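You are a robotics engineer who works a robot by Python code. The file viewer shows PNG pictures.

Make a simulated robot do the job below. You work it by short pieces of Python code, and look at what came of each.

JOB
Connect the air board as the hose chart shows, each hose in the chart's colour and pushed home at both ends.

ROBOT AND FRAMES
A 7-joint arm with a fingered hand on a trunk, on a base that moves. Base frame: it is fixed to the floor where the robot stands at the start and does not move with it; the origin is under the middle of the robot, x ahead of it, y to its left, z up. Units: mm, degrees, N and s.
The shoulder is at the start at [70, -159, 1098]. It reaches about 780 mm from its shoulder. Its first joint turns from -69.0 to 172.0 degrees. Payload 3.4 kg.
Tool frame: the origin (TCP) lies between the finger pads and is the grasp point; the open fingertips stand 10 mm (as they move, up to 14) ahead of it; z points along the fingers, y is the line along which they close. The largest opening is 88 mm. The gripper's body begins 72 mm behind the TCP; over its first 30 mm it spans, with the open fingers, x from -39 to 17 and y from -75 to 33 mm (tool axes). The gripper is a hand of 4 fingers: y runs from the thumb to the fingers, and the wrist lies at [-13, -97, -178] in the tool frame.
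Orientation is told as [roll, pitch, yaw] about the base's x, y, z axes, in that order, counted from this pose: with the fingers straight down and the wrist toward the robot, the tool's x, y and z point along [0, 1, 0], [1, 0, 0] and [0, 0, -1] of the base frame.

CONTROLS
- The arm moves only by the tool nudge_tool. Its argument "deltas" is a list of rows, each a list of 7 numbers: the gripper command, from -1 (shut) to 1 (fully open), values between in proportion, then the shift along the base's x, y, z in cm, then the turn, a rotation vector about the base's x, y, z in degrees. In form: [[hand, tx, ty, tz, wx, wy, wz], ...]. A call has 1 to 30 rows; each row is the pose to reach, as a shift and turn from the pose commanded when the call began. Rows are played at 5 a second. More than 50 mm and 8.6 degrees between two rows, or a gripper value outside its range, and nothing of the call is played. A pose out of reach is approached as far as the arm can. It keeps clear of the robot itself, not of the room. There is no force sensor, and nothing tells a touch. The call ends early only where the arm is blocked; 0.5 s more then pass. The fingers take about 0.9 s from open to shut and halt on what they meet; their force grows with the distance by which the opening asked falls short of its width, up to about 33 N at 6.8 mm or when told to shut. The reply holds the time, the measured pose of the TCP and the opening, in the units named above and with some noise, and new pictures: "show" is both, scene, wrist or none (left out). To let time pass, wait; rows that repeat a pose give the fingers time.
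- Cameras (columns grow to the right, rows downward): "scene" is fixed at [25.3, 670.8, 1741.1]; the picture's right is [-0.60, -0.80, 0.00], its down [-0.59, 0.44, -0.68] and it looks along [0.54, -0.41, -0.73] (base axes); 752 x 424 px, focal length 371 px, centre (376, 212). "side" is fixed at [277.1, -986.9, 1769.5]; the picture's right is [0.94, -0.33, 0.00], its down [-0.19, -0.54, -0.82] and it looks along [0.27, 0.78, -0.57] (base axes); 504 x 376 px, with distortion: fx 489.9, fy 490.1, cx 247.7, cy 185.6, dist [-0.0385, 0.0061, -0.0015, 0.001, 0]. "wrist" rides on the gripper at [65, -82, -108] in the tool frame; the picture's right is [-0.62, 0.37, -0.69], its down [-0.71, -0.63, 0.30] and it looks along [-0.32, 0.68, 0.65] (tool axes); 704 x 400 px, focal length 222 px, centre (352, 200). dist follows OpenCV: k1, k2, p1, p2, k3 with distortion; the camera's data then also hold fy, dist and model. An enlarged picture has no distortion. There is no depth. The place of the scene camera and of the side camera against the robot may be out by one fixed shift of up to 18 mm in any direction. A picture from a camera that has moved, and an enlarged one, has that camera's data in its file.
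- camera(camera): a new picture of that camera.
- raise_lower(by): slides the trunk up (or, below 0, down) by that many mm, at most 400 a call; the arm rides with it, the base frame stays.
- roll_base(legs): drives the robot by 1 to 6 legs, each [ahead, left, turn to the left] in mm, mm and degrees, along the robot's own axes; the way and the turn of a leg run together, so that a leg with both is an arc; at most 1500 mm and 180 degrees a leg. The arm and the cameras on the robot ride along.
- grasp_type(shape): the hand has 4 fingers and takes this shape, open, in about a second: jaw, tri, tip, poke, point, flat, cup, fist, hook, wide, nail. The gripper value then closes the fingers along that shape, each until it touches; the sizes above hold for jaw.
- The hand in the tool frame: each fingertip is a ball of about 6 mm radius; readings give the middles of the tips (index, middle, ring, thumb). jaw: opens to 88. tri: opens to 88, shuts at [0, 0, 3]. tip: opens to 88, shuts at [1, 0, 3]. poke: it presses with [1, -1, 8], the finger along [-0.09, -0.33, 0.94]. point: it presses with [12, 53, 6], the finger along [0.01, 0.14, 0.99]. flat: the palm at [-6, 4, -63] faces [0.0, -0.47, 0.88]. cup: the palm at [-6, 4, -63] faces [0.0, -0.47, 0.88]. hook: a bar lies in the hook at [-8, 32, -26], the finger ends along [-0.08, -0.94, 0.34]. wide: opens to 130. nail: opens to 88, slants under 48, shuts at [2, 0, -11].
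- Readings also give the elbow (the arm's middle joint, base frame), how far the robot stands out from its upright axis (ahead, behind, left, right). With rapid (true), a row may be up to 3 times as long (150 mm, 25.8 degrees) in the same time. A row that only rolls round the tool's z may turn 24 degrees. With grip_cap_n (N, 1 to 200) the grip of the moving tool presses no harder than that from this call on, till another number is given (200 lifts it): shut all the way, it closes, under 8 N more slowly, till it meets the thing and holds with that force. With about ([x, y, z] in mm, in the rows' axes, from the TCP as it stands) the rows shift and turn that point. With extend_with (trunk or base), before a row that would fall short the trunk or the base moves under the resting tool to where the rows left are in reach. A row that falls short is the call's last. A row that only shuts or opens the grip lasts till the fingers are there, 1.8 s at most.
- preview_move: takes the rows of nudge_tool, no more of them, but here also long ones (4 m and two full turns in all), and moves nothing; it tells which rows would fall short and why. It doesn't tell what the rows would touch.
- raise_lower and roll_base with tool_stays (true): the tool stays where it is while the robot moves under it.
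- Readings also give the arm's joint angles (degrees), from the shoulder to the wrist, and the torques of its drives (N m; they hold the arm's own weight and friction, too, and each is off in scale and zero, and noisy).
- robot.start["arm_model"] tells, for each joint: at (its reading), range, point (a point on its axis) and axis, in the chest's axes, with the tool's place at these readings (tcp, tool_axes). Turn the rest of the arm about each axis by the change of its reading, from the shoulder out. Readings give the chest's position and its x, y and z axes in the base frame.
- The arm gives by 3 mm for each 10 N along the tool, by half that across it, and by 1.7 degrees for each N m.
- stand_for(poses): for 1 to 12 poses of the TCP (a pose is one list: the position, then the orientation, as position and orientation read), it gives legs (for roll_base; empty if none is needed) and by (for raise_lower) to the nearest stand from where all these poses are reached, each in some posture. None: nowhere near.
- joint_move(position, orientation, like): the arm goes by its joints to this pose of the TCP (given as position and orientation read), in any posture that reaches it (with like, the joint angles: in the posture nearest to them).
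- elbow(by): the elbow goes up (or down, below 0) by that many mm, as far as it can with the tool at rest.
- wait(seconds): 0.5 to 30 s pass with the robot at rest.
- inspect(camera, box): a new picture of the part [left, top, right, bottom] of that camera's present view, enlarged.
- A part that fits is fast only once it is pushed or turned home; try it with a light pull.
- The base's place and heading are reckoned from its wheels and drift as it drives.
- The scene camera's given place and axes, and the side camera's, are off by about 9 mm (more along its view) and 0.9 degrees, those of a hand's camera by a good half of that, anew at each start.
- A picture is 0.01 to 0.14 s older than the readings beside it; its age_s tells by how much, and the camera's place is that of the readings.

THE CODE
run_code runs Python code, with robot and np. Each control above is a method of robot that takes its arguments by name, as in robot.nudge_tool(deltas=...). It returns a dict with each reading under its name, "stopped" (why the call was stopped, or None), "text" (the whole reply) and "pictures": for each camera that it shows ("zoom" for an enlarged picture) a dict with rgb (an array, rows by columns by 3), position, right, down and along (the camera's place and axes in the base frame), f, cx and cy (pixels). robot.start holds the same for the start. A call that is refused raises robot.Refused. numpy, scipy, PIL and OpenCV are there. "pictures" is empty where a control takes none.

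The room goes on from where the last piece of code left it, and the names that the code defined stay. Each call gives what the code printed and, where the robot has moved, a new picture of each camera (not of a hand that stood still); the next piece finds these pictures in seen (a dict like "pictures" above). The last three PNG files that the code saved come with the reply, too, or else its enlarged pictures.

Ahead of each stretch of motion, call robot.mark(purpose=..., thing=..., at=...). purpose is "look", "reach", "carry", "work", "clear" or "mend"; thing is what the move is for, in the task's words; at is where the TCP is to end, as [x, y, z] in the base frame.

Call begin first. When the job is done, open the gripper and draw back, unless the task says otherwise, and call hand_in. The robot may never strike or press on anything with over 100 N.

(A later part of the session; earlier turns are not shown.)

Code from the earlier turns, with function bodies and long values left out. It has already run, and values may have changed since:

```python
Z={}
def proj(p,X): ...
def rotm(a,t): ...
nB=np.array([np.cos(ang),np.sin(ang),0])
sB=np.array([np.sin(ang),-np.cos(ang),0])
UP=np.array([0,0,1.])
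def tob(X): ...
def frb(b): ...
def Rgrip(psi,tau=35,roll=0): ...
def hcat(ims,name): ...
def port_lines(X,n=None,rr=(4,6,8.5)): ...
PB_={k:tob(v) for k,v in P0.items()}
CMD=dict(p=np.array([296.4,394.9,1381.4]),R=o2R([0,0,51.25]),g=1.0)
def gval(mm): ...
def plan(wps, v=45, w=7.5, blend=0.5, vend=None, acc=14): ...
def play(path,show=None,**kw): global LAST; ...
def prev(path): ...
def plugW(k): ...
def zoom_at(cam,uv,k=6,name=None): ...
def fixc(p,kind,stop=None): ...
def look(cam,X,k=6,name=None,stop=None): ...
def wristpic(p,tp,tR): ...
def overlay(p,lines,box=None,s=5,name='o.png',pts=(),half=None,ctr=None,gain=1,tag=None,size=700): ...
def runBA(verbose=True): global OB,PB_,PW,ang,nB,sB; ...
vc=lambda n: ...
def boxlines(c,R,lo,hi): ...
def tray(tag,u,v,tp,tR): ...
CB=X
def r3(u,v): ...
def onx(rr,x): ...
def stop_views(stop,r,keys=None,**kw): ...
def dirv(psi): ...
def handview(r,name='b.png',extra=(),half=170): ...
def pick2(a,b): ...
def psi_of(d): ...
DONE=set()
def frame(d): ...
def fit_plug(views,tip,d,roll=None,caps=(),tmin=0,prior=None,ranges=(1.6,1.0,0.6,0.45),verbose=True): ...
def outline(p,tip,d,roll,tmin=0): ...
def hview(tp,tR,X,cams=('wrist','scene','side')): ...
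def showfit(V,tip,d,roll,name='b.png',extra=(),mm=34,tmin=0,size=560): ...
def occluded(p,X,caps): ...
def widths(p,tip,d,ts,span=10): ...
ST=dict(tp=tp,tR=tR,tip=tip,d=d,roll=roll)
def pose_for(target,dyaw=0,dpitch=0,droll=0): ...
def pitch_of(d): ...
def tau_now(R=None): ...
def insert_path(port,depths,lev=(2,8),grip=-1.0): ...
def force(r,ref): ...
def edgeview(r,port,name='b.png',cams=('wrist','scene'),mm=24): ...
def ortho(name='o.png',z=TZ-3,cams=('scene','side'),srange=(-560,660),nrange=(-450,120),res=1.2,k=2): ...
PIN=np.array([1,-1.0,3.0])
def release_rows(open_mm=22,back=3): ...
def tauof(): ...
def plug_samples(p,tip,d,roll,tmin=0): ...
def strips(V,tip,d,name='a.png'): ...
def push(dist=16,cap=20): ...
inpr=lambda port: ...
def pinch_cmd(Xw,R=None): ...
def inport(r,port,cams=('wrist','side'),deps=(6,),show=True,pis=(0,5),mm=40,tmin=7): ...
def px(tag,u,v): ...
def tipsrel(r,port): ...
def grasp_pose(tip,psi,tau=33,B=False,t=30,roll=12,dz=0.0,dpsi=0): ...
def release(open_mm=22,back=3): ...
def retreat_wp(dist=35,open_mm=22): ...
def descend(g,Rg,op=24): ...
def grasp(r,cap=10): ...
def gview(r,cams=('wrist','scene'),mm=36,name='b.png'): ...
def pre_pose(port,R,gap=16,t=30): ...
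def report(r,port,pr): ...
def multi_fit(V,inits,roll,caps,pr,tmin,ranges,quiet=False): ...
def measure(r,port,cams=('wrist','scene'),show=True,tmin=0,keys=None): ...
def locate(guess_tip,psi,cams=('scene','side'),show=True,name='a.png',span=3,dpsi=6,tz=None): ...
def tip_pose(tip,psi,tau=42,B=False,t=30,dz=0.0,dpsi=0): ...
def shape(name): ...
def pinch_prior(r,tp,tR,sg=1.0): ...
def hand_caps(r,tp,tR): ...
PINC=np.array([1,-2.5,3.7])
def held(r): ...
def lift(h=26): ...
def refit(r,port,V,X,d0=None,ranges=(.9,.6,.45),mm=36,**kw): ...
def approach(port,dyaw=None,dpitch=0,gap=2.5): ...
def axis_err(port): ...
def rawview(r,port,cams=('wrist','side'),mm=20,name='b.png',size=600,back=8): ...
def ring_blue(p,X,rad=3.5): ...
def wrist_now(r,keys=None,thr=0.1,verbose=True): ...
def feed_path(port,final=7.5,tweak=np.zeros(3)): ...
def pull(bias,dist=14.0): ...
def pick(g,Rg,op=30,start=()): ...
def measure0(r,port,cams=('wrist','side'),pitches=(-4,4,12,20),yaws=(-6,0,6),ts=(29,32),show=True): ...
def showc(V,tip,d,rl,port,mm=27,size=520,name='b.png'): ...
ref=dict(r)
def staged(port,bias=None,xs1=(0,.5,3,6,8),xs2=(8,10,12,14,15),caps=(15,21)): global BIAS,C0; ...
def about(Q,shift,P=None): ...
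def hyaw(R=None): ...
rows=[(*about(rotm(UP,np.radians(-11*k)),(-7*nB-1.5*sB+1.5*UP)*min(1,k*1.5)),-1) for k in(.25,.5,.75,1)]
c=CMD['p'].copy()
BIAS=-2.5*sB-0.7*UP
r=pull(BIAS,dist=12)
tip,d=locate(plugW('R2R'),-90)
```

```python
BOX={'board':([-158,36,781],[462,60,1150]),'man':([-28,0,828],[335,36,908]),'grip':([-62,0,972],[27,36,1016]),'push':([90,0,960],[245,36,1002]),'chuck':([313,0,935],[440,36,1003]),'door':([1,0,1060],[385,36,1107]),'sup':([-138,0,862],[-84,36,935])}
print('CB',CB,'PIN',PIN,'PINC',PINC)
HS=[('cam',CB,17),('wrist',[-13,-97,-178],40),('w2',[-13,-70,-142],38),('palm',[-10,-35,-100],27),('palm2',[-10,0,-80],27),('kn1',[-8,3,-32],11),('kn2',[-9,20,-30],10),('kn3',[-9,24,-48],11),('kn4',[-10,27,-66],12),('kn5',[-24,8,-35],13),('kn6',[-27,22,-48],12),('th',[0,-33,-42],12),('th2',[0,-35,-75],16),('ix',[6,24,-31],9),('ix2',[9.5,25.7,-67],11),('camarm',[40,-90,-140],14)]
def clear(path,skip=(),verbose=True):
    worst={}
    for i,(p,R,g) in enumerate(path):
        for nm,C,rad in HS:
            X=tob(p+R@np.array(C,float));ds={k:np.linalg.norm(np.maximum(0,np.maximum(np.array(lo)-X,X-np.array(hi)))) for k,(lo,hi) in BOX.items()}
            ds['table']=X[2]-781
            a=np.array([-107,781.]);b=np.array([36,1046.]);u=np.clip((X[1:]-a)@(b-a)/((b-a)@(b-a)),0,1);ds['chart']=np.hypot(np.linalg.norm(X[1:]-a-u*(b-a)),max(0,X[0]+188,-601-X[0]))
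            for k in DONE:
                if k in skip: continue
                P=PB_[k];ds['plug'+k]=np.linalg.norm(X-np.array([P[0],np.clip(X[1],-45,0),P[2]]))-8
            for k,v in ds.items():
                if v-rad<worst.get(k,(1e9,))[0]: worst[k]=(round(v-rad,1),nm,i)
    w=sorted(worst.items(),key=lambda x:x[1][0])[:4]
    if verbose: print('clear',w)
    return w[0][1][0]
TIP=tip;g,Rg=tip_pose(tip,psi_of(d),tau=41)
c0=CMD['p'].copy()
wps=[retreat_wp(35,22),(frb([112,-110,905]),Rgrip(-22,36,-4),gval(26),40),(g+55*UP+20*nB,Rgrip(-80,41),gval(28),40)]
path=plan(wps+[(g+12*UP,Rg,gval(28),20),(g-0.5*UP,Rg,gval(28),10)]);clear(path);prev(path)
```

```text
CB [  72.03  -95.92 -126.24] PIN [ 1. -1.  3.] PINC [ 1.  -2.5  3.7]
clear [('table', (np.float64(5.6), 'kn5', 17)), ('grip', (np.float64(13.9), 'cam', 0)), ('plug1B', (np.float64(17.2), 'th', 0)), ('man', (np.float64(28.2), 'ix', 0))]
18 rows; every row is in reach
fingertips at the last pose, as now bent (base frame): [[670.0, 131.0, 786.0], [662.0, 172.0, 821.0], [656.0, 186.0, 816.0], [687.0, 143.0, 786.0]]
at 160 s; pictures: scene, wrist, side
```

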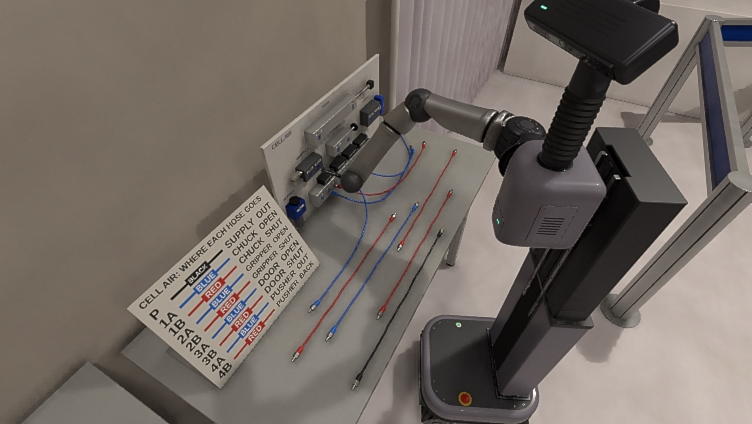

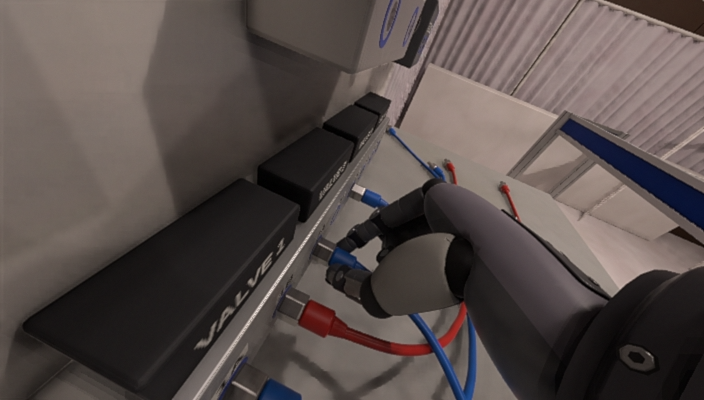

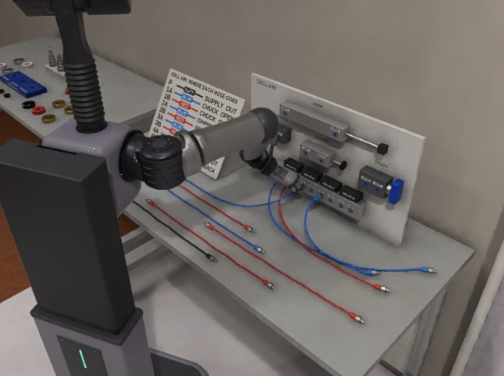

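```python
robot.mark(purpose='work',thing='light pull on the blue hose in port 2A',at=(CMD['p']-3*nB).tolist())
r=play([(CMD['p']-3.5*nB,CMD['R'],-1)]);F=force(r,ref);print(F)
V=rawview(r,'2A',cams=('wrist',),name='c.png')
if F[1]<-5:
    DONE.add('2A')
    robot.mark(purpose='clear',thing='blue hose in port 2A',at=(CMD['p']+35*(0.75*UP-0.66*nB)).tolist())
    release(22,4)
    robot.mark(purpose='reach',thing='red hose for 3B to DOOR SHUT',at=g.tolist())
    wps[0]=retreat_wp(35,22)
    r,ok=pick(g,Rg,op=28,start=wps);print(ok)
    if ok:
        robot.mark(purpose='carry',thing='red hose to port 3B',at=pre_pose('3B',Rgrip(0,33,-8),17,30).tolist())
        r=lift(28)
```

```text
t 160.7 tcp [114.51 -20.5  853.7 ] err [-0.21  3.72 -0.52] [ 0.31  0.04 -0.05] gap 5.4 q [96 36 39 81 60 82  4] elbow [ 165. -255. 1188.] chest z 1187.2
[-1.05 -8.31 -1.63]
ports [('2A', 0.13), ('2B', 0.16), ('PB', 0.29)] corr [ 0.55 -0.53 -0.2 ] res 0.9
t 161.5 tcp [114.01 -20.37 853.4 ] err [-0.71 -0.15 -0.82] [ 0.23  0.22 -0.08] gap 15.7 q [95 36 39 80 61 82  3] elbow [ 166. -255. 1187.] chest z 1188.1
t 165.6 tcp [  77.24 -222.88  789.4 ] err [-1.45 -0.26  0.49] [-0.22  0.22  0.07] gap 27.3 q [ 78  26  50  62 118  97  68] elbow [ 121. -261. 1120.] chest z 1188.2
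t 167.0 tcp [  77.2  -222.52  789.2 ] err [-1.49  0.1   0.29] [-0.09  0.18  0.07] gap 11.2 q [ 78  26  50  62 118  97  67] elbow [ 121. -261. 1120.] chest z 1188.2
[[1.0, 8.7, 2.8], [-6.4, -2.9, -41.1], [-21.1, -6.2, -48.1], [0.8, -12.3, 1.8]]
True
t 168.4 tcp [  77.41 -220.73  817.4 ] err [-1.28  1.89  0.49] [-0.09  0.18  0.07] gap 10.3 q [ 83  29  50  68 118  98  70] elbow [ 128. -258. 1138.] chest z 1188.2
[1.6, 9.6, 2.5] [0.9, -12.1, 3.1] True
at 168 s; pictures: scene, wrist, side, c.png
```

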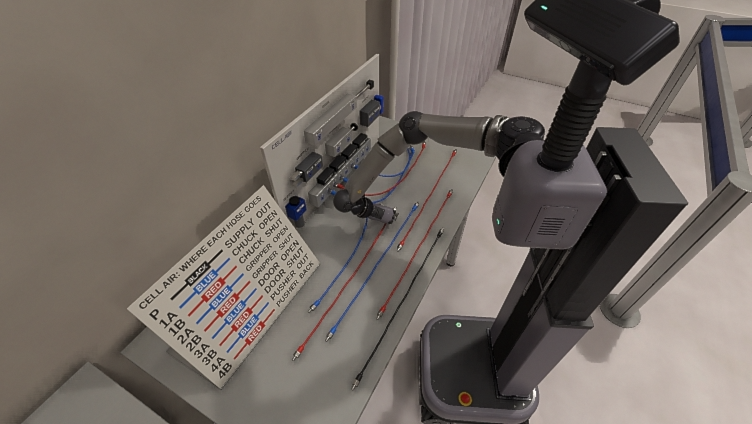

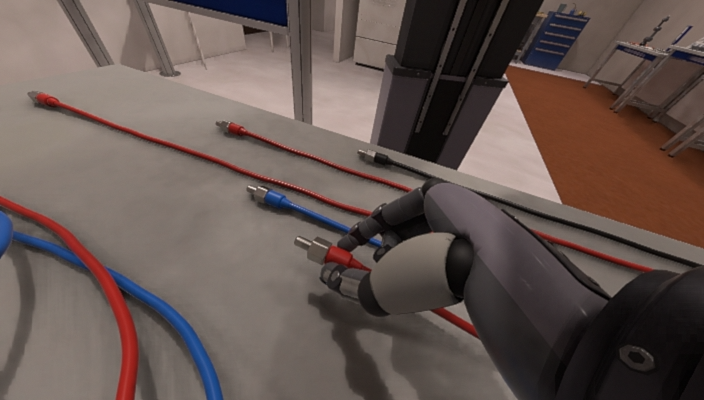

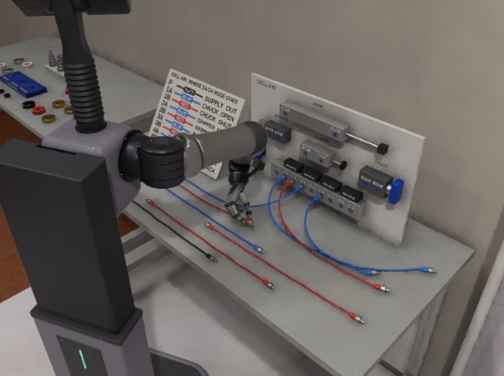

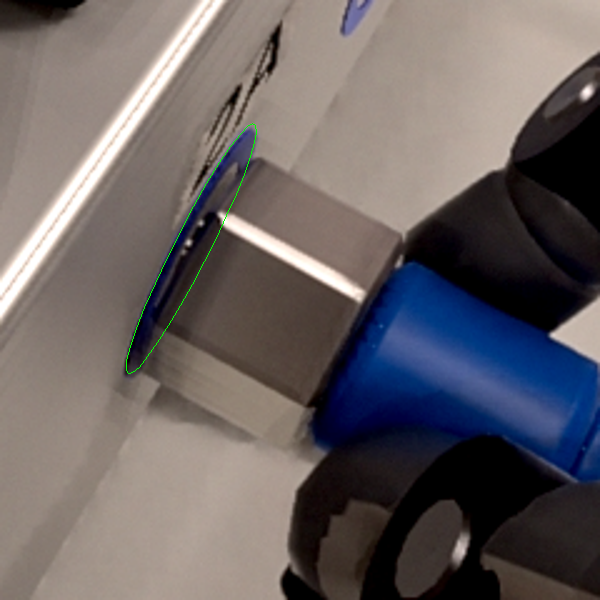

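```python
def seatview(keys,cam='scene',mm=20,size=340,name='a.png'):
    ims=[]
    for k in keys:
        p=look(cam,PW[k]-10*nB,6);q=dict(p);q['rgb']=np.clip((p['rgb'].astype(float)-20)*1.5,0,255)
        ims.append(overlay(q,port_lines(PW[k],rr=(9,))+port_lines(PW[k]-12*nB,rr=(8,)),name=None,ctr=PW[k]-10*nB,half=mm*p['f']/((PW[k]-p['position'])@p['along']),gain=1.2,size=size))
    hcat(ims,name)
seatview(['1A','1B','2A','3A'],'scene',name='a.png');seatview(['1A','1B','2A','3A'],'side',name='b.png')
```

```text
at 168 s; pictures: a.png, b.png
```

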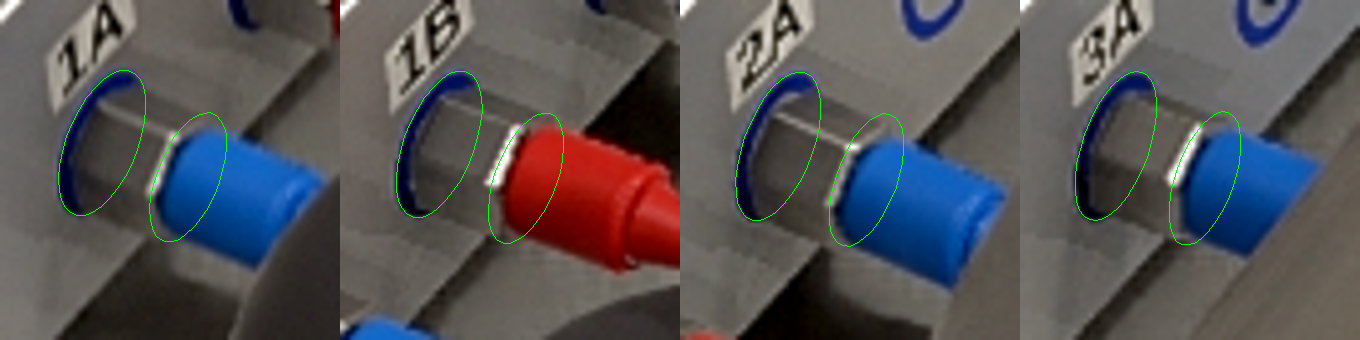

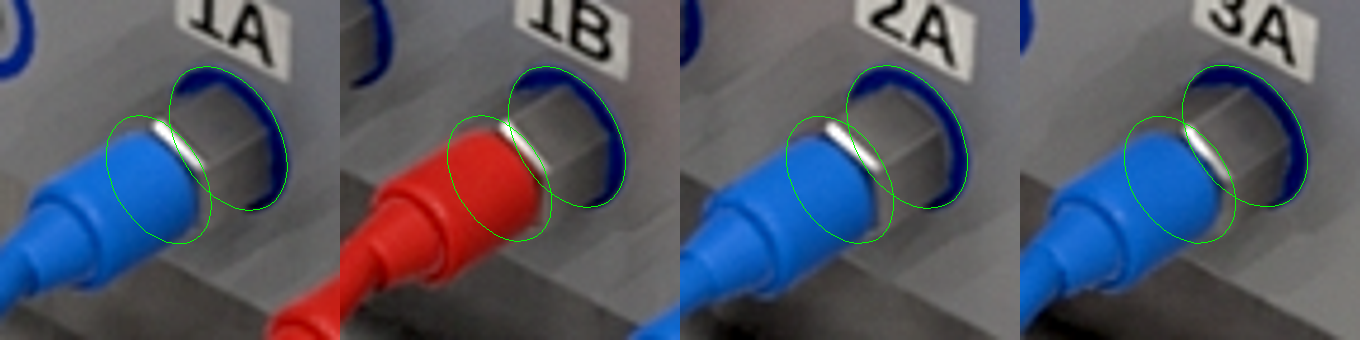

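```python
Rp=Rgrip(0,33,-8);pp_=pre_pose('3B',Rp,17,30)
path=plan([(frb([150,-195,865]),Rgrip(-65,38,-2),-1),(frb([218,-115,875]),Rgrip(-15,34,-7),-1),(pp_,Rp,-1,18)],v=28,w=6.5)
clear(path);prev(path)
r=play(path);print(held(r))
measure0(r,'3B')
```

```text
clear [('plug3A', (np.float64(23.2), 'th', 17)), ('table', (np.float64(37.6), 'kn5', 0)), ('push', (np.float64(41.2), 'cam', 17)), ('man', (np.float64(52.7), 'ix', 17))]
18 rows; every row is in reach
fingertips at the last pose, as now bent (base frame): [[905.0, 71.0, 854.0], [868.0, 72.0, 888.0], [853.0, 67.0, 886.0], [895.0, 90.0, 851.0]]
t 172.4 tcp [229.08 -49.88 852.1 ] err [ 0.11 -0.02 -3.01] [-0.13  0.27 -0.28] gap 10.4 q [109  50  20  96  52  73   8] elbow [ 240. -278. 1218.] chest z 1181.7
True
ports [('3B', 0.47), ('4A', 0.44), ('4B', 0.38), ('2B', 0.53), ('CO', 0.41)] corr [ 0.56 -0.16  0.02] res 0.2
plug tip [232.32 -15.28 853.41] yaw -7.8 pitch 3.3 roll 57 inliers [63, 6] of [63, 6]
plug tip [232.32 -15.27 853.4 ] yaw -7.8 pitch 3.2 roll 57 inliers [63, 6] of [64, 6]
t 31.4 off [ 0.4   0.72 -0.87] radial-10.8 [ 0.6   1.37 -1.05] tau 33.0 | tip - port (s,n,z) [  5.46 -15.28   1.18]
at 172 s; pictures: scene, wrist, side, b.png
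```

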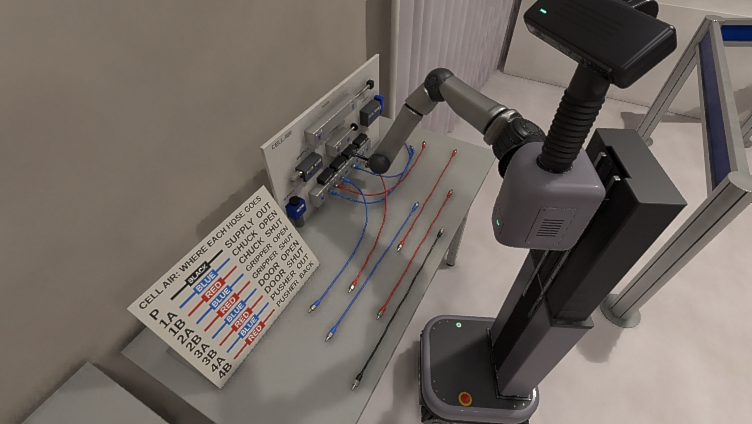

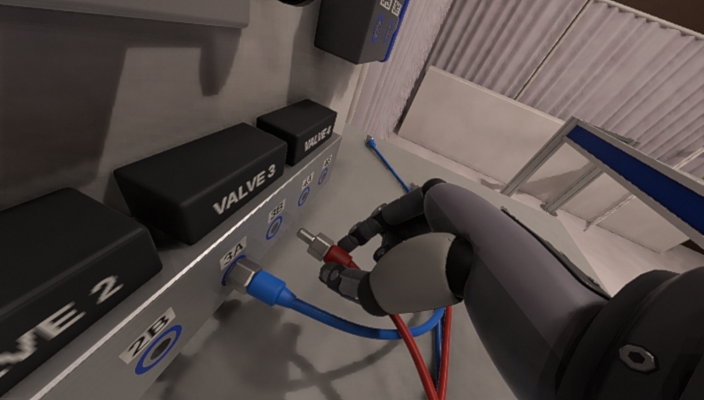

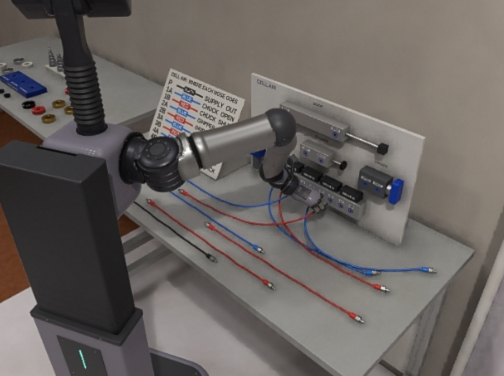

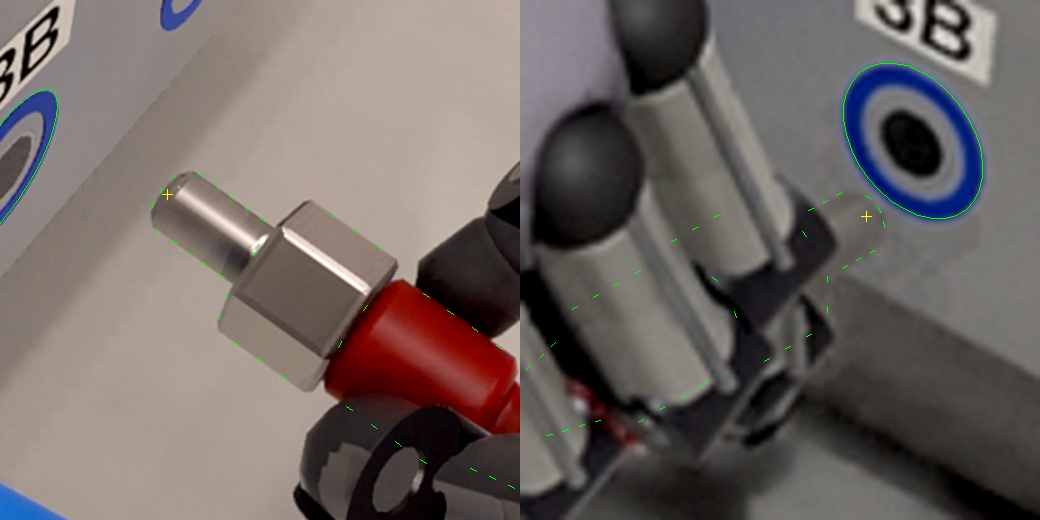

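```python
r=approach('3B',dyaw=0)
measure(r,'3B',cams=('wrist','side'),show=False)
print(axis_err('3B'))
showc(ST['V'],ST['tip'],ST['d'],ST['roll'],'3B')
```

```text
t 173.5 tcp [224.56 -36.85 852.1 ] err [ 1.39  0.22 -1.69] [-0.13  0.27 -0.28] gap 10.4 q [107  48  21  92  54  72   6] elbow [ 228. -274. 1216.] chest z 1181.7
ports [('3B', 0.37), ('4A', 0.35), ('2B', 0.5), ('4B', 0.27), ('CO', 0.32)] corr [ 0.4  -0.49 -0.16] res 0.4
plug tip [227.62  -2.35 851.09] yaw -7.0 pitch 3.3 roll 56 inliers [63, 10] of [64, 10]
plug tip [227.21  -2.56 851.67] yaw -7.5 pitch 2.9 roll 57 inliers [63, 7] of [63, 7]
t 31.6 off [-0.29  1.46  0.14] radial-10.8 [1.21 1.24 0.3 ] tau 33.0 | tip - port (s,n,z) [ 0.77 -2.35 -1.13]
[ 1.06 -1.  ]
at 173 s; pictures: scene, wrist, side, b.png
```

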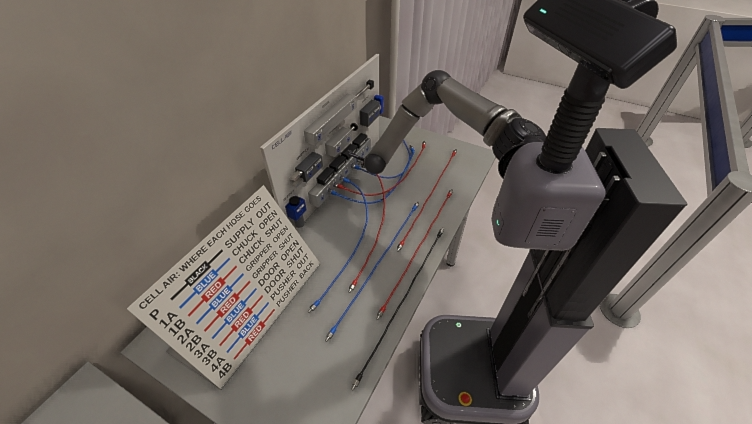

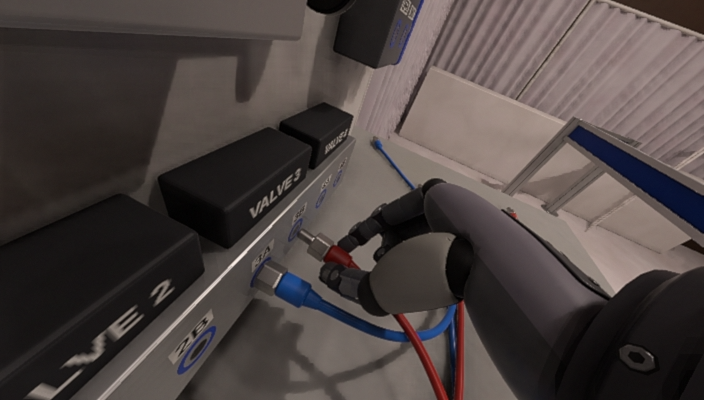

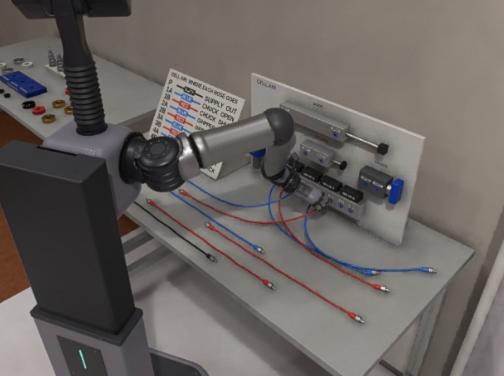

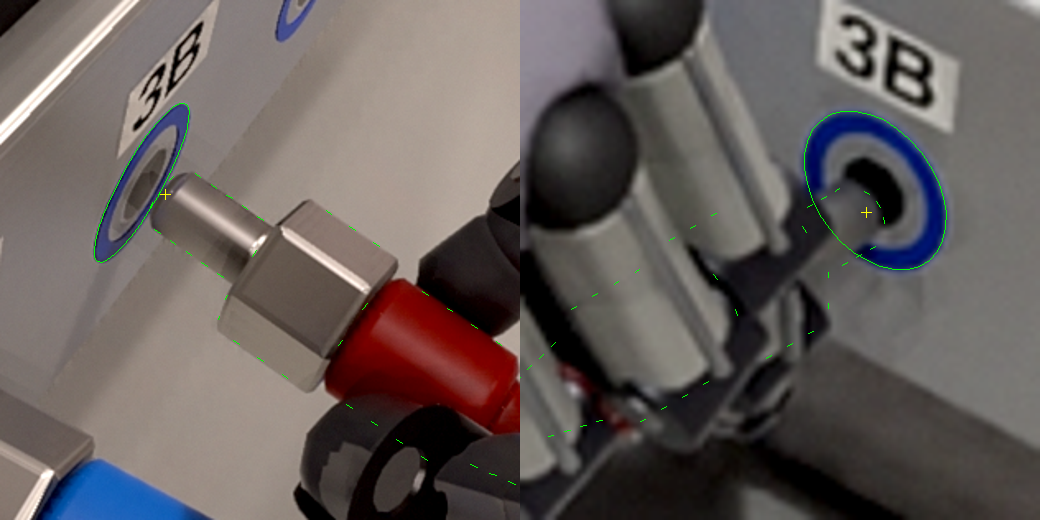

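```python
robot.mark(purpose='work',thing='red hose into port 3B',at=(CMD['p']+20*nB).tolist())
ref=dict(r); r=play(feed_path('3B',tweak=0.2*sB-0.3*UP));print(force(r,ref))
inport(r,'3B',cams=('wrist','scene'),deps=(3,5),pis=(-3,3),mm=30)
```

```text
t 175.0 tcp [226.78 -28.7  856.  ] err [ 0.34 -1.19 -0.45] [-0.26  0.31 -0.29] gap 10.0 q [108  48  21  90  55  71   5] elbow [ 228. -272. 1214.] chest z 1182.0
[1.15 3.07 0.19]
ports [('3B', 0.22), ('4A', 0.26), ('2B', 0.47), ('4B', 0.19), ('CO', 0.24)] corr [ 0.03 -0.44 -0.39] res 0.8
plug tip [227.05   3.08 851.82] yaw -3.1 pitch -0.8 roll 53 inliers [45, 16] of [46, 17]
plug tip [227.03   3.07 851.84] yaw -3.3 pitch -1.0 roll -7 inliers [45, 16] of [46, 16]
tips rel port [  9.07 -25.58   3.87] [-11.97 -27.41   0.41] tool err [-0.21 -0.72 -0.45]
at 175 s; pictures: scene, wrist, side, b.png
```

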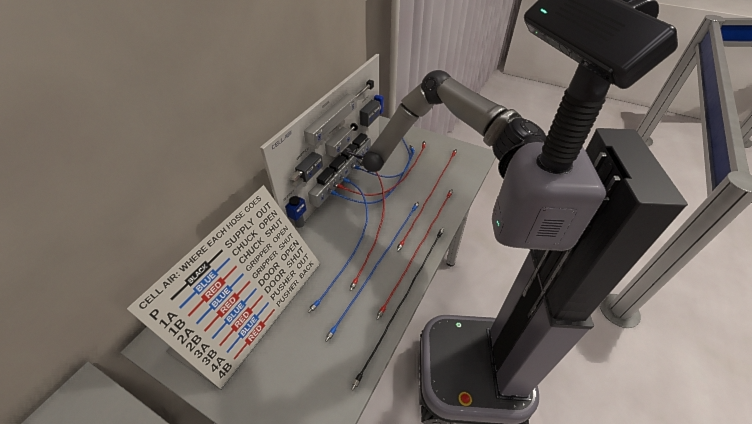

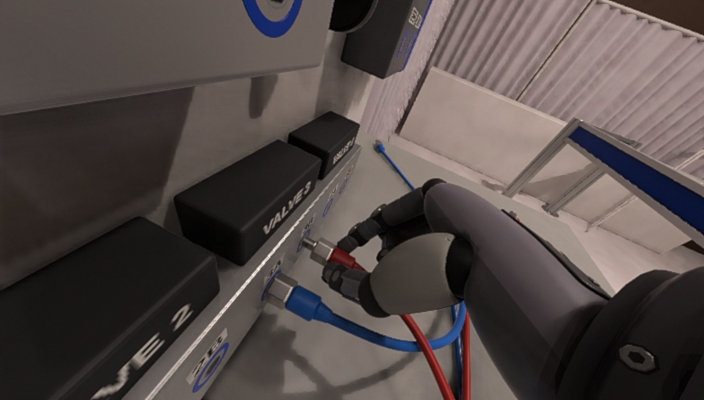

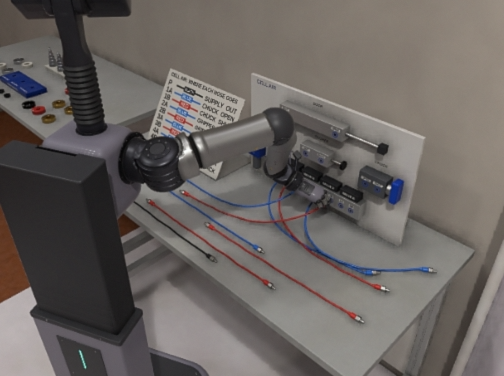

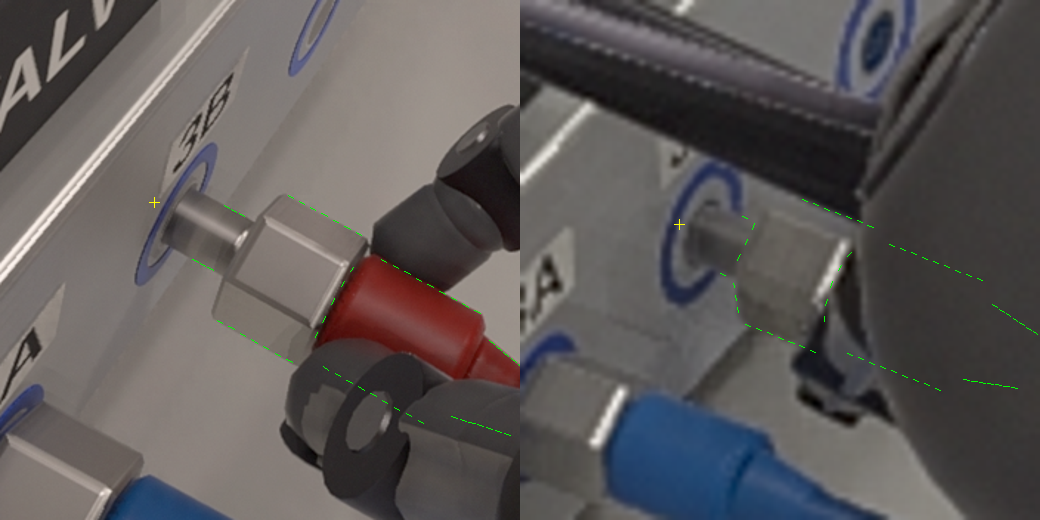

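```python
r=staged('3B',bias=-1.5*sB-1.5*UP);V=rawview(r,'3B')
```

```text
t 177.1 tcp [226.87 -23.29 855.6 ] err [ 1.23 -3.77 -0.05] [ 0.23  0.22 -0.05] gap 10.1 q [107  48  22  89  55  70   4] elbow [ 226. -270. 1214.] chest z 1182.3
F [ 0.98  9.79 -1.19] [0.7, 9.0, 2.8] [-0.6, -11.0, 3.0]
t 178.3 tcp [226.03 -18.64 856.9 ] err [ 1.09 -6.13  1.95] [ 0.14  0.18 -0.05] gap 9.1 q [106  47  22  87  56  70   3] elbow [ 225. -271. 1211.] chest z 1182.4
F [ 0.45 11.31 -2.03] [0.7, 9.0, 2.8] [1.0, -8.8, 1.2]
ports [('3B', 0.11), ('4A', 0.16), ('2B', 0.27)] corr [ 1.09  0.46 -0.22] res 0.4
at 178 s; pictures: scene, wrist, side, b.png
```

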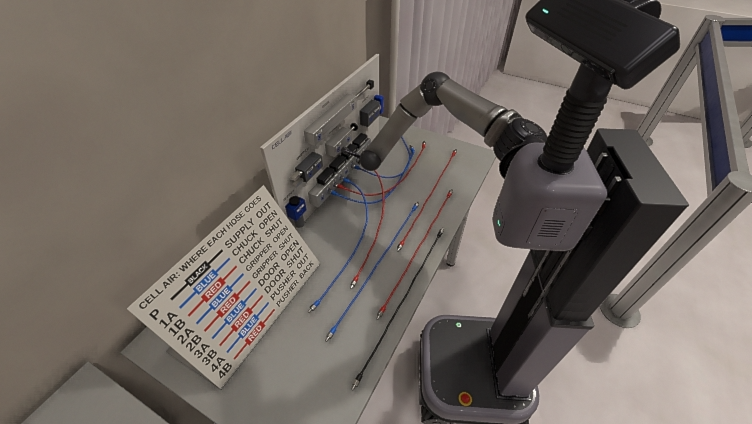

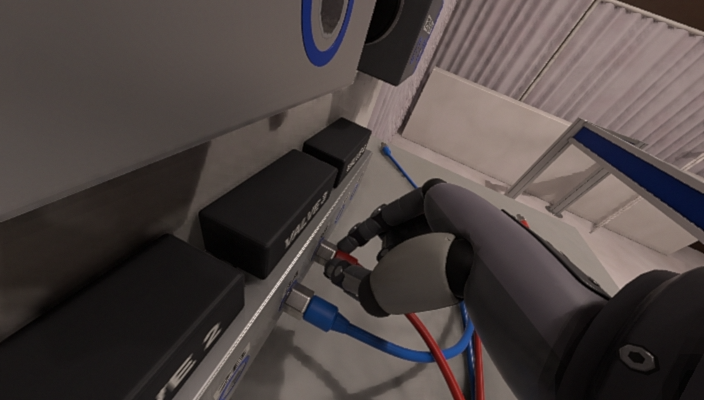

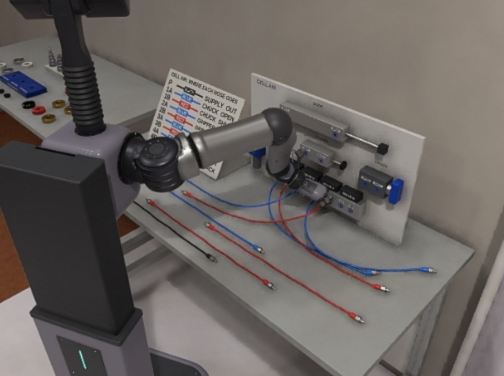

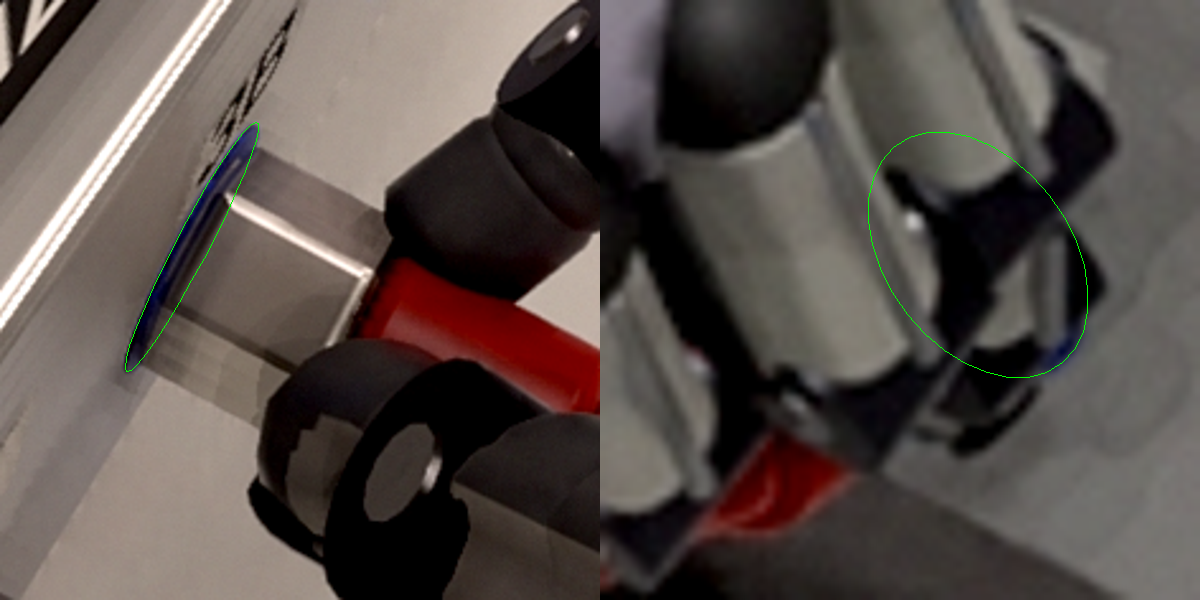

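```python
inport(r,'3B',cams=('wrist',),deps=(11,12),pis=(0,),mm=24,tmin=12,show=False)
r=play([(CMD['p']+2.5*nB-0.3*UP,CMD['R'],-1)]);print(force(r,ref),r['fingertips'])
inport(r,'3B',cams=('wrist',),deps=(11,12),pis=(0,),mm=24,tmin=12,show=False)
V=rawview(r,'3B')
```

```text
ports [('3B', 0.11), ('4A', 0.15), ('2B', 0.27)] corr [ 1.05  0.46 -0.27] res 0.3
plug tip [227.07  12.15 851.76] yaw -3.2 pitch -2.5 roll -9 inliers [29] of [30]
plug tip [227.74  11.29 851.06] yaw -5.9 pitch -5.6 roll 54 inliers [26] of [27]
tips rel port [  8.65 -15.31   3.93] [ -9.19 -15.93   3.  ] tool err [ 1.38 -4.91  1.94]
t 179.0 tcp [225.48 -16.59 856.  ] err [ 0.54 -6.58  1.35] [ 0.05  0.13 -0.05] gap 9.1 q [106  47  22  86  56  69   3] elbow [ 222. -268. 1211.] chest z 1181.7
[-0.01 14.49 -3.41] [[0.7, 9.0, 2.8], [-6.9, -1.8, -48.6], [-21.4, -2.9, -54.9], [1.0, -8.8, 1.2]]
ports [('2B', 0.26)] corr [-0.02 -0.64  0.02] res 0.1
plug tip [227.83  11.47 850.6 ] yaw -6.7 pitch -7.0 roll -11 inliers [32] of [32]
plug tip [228.07  10.98 850.33] yaw -8.3 pitch -8.9 roll 49 inliers [30] of [33]
tips rel port [  8.6  -14.57   3.68] [ -9.24 -15.17   2.75] tool err [ 1.33 -6.66  1.99]
ports [('2B', 0.26)] corr [-0.04 -0.58  0.02] res 0.1
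at 179 s; pictures: scene, wrist, side, b.png
```

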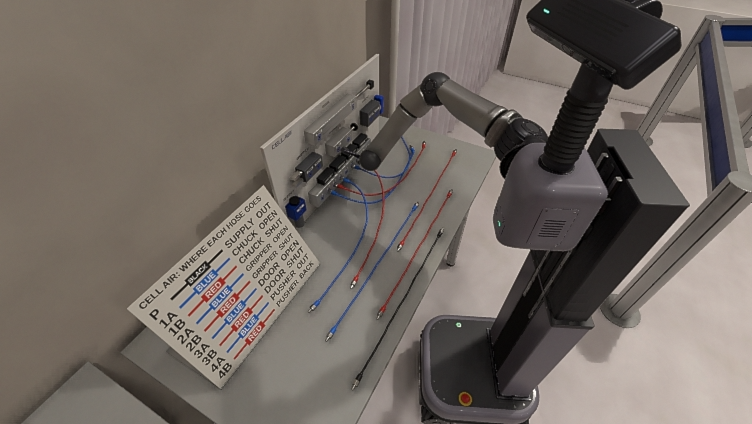

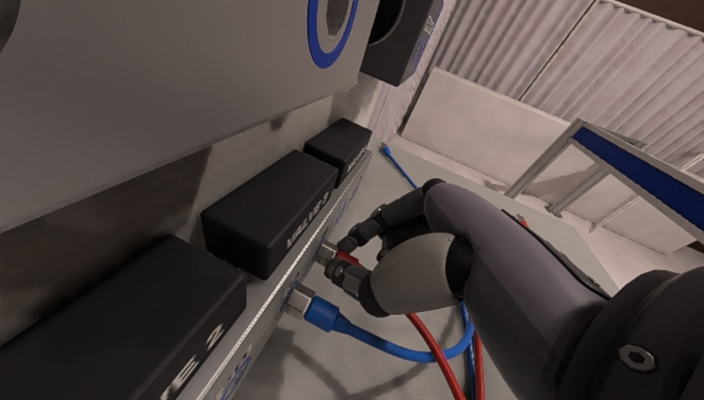

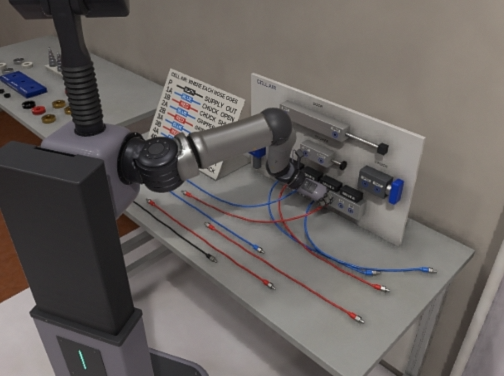

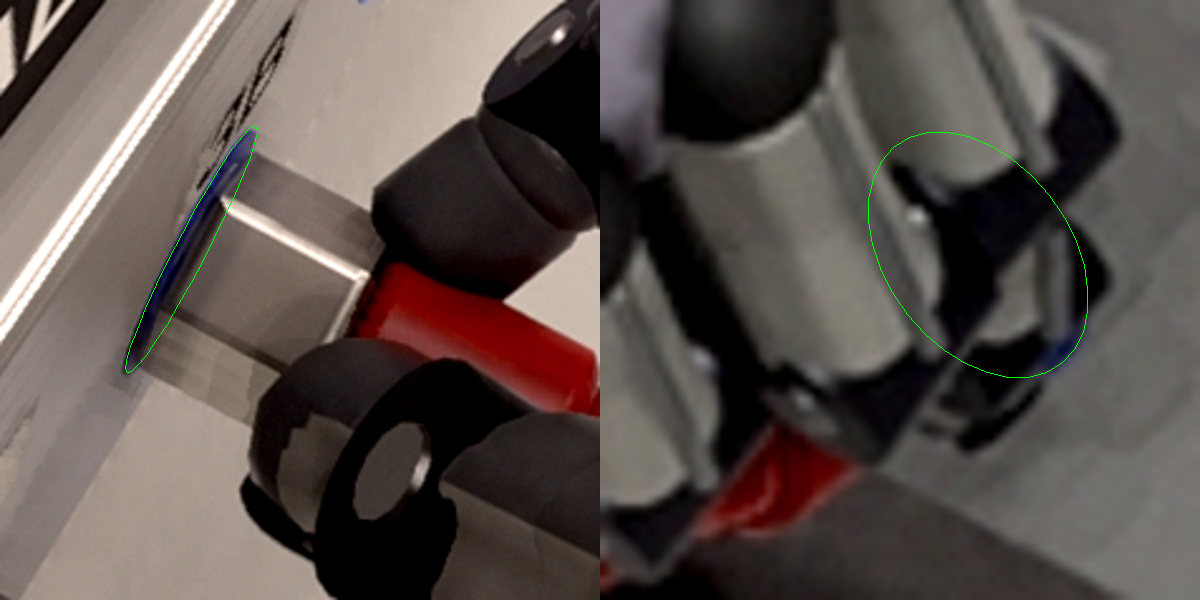

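```python
r=pull(BIAS,dist=15);V=rawview(r,'3B');print(r['fingertips'])
tip,d=locate(plugW('B4R'),-90);print(tob(tip),psi_of(d))
```

```text
t 180.4 tcp [224.68 -22.76 859.3 ] err [-1.76  2.25  3.15] [ 0.31 -0.4   0.23] gap 5.3 q [108  48  21  90  54  71   5] elbow [ 228. -273. 1214.] chest z 1181.4
pull F [-1.01 -4.32 -6.17]
ports [('3B', 0.16), ('4A', 0.23), ('2B', 0.44), ('4B', 0.17), ('CO', 0.2)] corr [ 0.01 -0.79 -0.51] res 0.3
[[1.5, 5.5, 1.9], [-6.9, -1.8, -48.6], [-21.4, -2.9, -54.9], [5.9, -4.6, 0.8]]
plug tip [ 197.58 -268.19  787.19] yaw -90.0 pitch 0.1 roll 59 inliers [61, 61] of [66, 63]
plug tip [ 198.12 -268.09  786.97] yaw -89.7 pitch -0.4 roll -1 inliers [59, 60] of [66, 62]
[ 197.58 -268.19  787.19] -89.98527449061547
at 180 s; pictures: scene, wrist, side, b.png, a.png
```

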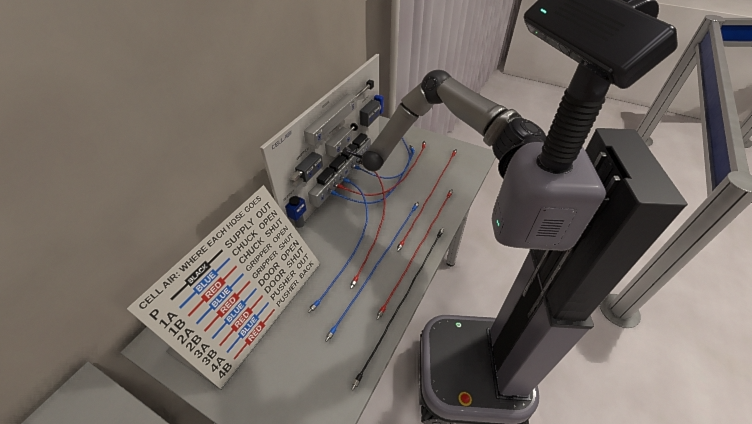

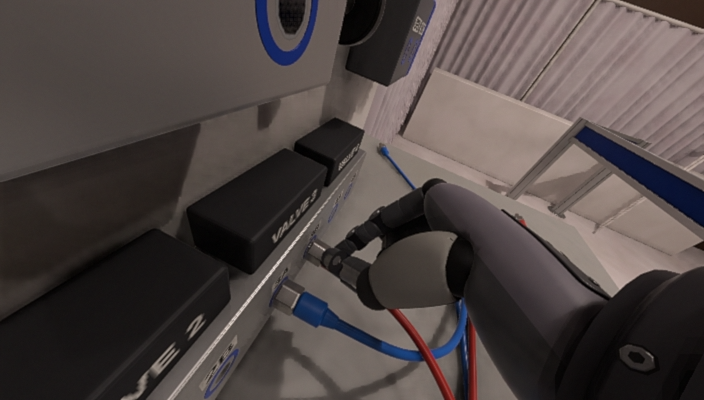

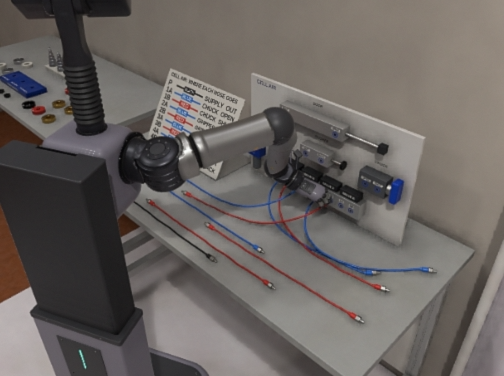

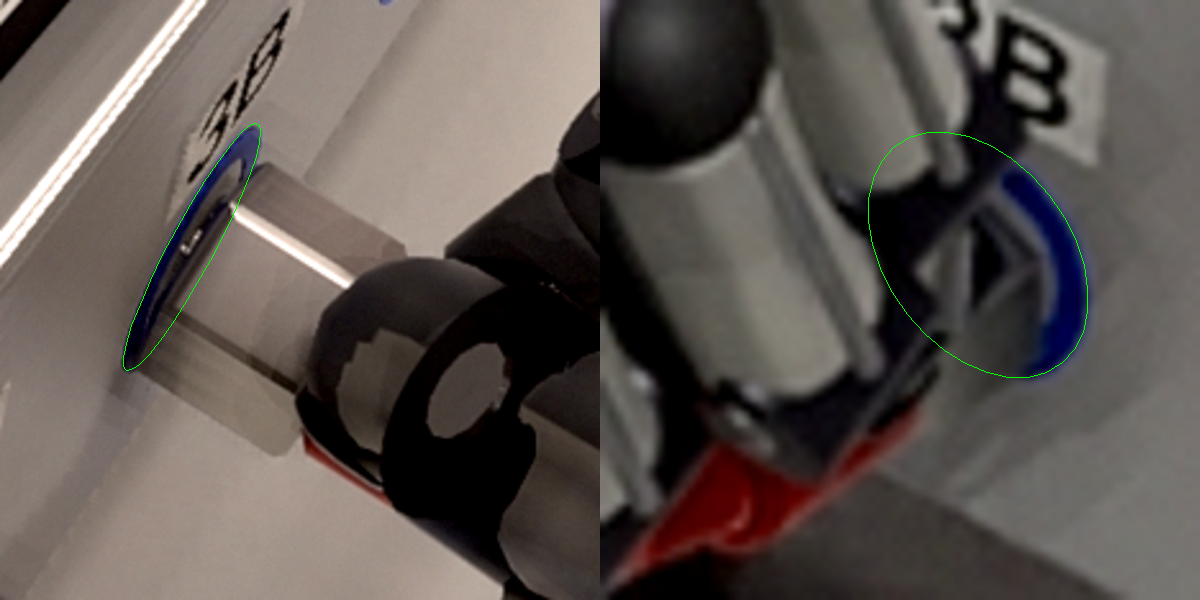

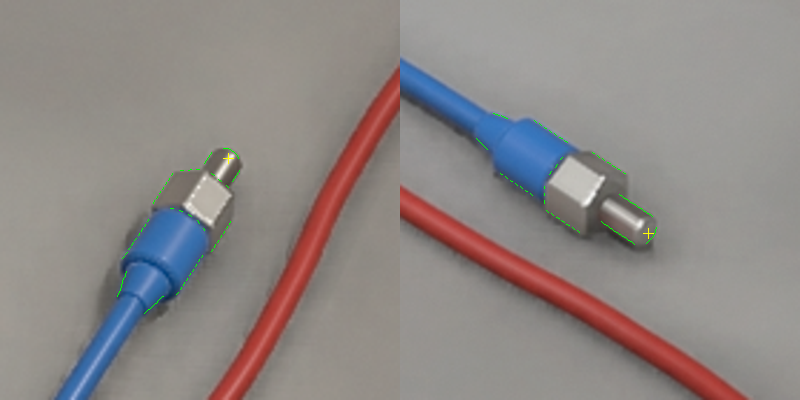

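```python
robot.mark(purpose='clear',thing='red hose in port 3B',at=(CMD['p']+35*(0.75*UP-0.66*nB)).tolist())
r=release(22,3)
def gapview(r,keys,mm=13,size=500,name='b.png',k=6):
    tp,tR=wrist_now(r,verbose=False);ims=[]
    w=fixc(wristpic(Z['c_f'],tp,tR),'wrist');w.update(f=222.4,cx=352,cy=200)
    for key in keys:
        C=PW[key]-5*nB;p=fixc(wristpic(zoom_at('wrist',proj(w,C),k),tp,tR),'wrist');q=dict(p);q['rgb']=np.clip((p['rgb'].astype(float)-25)*1.7,0,255)
        ims.append(overlay(q,[],name=None,ctr=C,half=mm*p['f']/((C-p['position'])@p['along']),gain=1.2,size=size))
    hcat(ims,name)
gapview(r,['3A','3B'])
```

```text
t 181.3 tcp [226.95 -22.21 855.9 ] err [ 0.51 -0.2  -0.25] [0.36 0.18 0.06] gap 24.2 q [107  48  21  89  55  70   4] elbow [ 231. -273. 1213.] chest z 1181.0
at 181 s; pictures: scene, wrist, side, b.png
```

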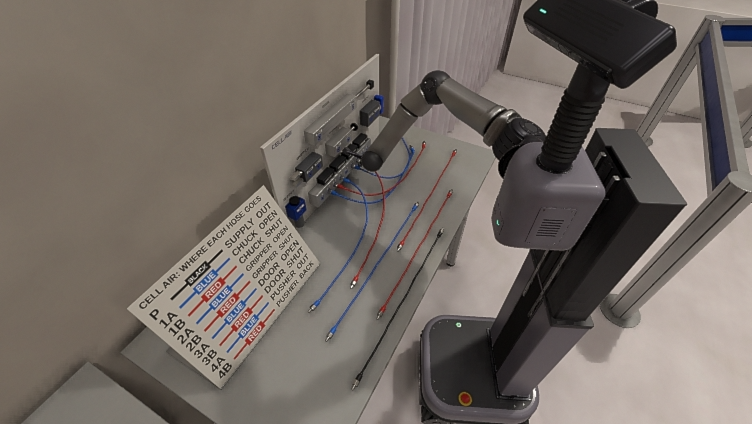

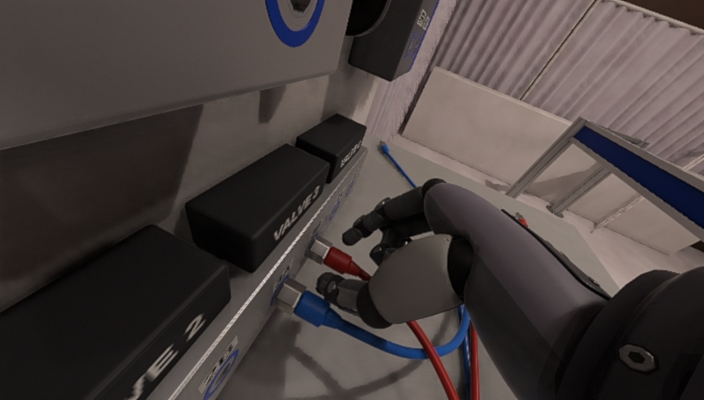

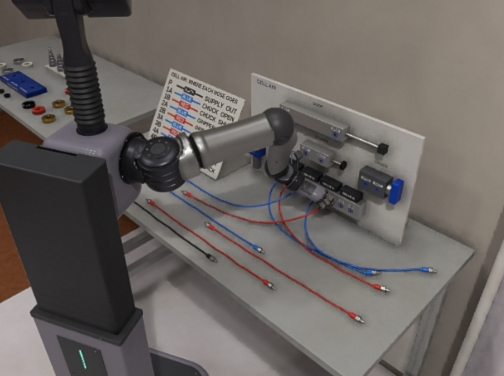

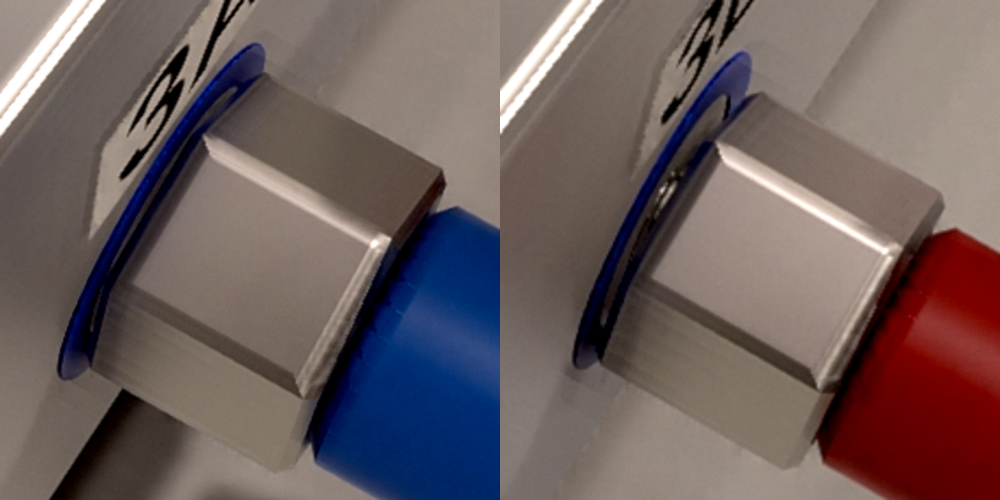

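```python
robot.mark(purpose='mend',thing='red hose in port 3B',at=(CMD['p']+1.3*sB+1.5*nB-3*UP).tolist())
p_=CMD['p']+1.3*sB+1.5*nB-3.2*UP
r=play([(p_,CMD['R'],gval(20)),(p_,CMD['R'],-1),(p_,CMD['R'],-1)],grip_cap_n=15);print(r['fingertips'],force(r,ref));tipsrel(r,'3B')
gapview(r,['3B'],name='a.png')
if held(r):
    ref2=dict(r);c=CMD['p'].copy()
    r=play([(c-x*nB,CMD['R'],-1) for x in(2,4,6,7)]);print(r['fingertips'],force(r,ref),force(r,ref2));tipsrel(r,'3B')
    gapview(r,['3B'],name='b.png')
```

```text
t 183.2 tcp [227.87 -19.43 852.8 ] err [ 0.13  1.08 -0.15] [ 0.22 -0.    0.18] gap 8.3 q [106  48  22  88  55  70   4] elbow [ 227. -271. 1212.] chest z 1181.2
[[1.0, 8.5, 3.3], [-6.4, -3.4, -46.1], [-20.6, -6.6, -52.3], [-0.1, -10.3, 1.9]] [-0.72 -1.34 -0.31]
ports [('3B', 0.16), ('4A', 0.21), ('4B', 0.14), ('2B', 0.42), ('CO', 0.18)] corr [-0.02 -0.2   0.01] res 0.3
tips rel port [[9.5, -17.9, -0.7], [-7.3, -51.1, 34.8], [-9.2, -19.6, -2.6]] tool err [-0.1  -0.04 -0.33]
t 184.5 tcp [227.68 -23.23 852.6 ] err [-0.06  4.28 -0.35] [ 0.13 -0.04  0.28] gap 7.8 q [107  48  21  90  54  70   5] elbow [ 228. -271. 1215.] chest z 1182.1
[[0.5, 8.7, 2.6], [-7.6, -1.8, -49.3], [-20.5, -4.1, -55.0], [2.5, -11.9, 2.0]] [-0.41 -9.53 -0.03] [ 0.32 -8.16  0.24]
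ports [('3B', 0.17), ('4A', 0.24), ('2B', 0.46), ('4B', 0.17), ('CO', 0.21)] corr [ 0.4  -0.52 -0.5 ] res 0.7
tips rel port [[9.2, -21.6, -0.9], [-6.4, -56.8, 36.3], [-11.5, -20.3, -2.1]] tool err [-0.6   4.03 -0.93]
at 185 s; pictures: scene, wrist, side, a.png, b.png
```

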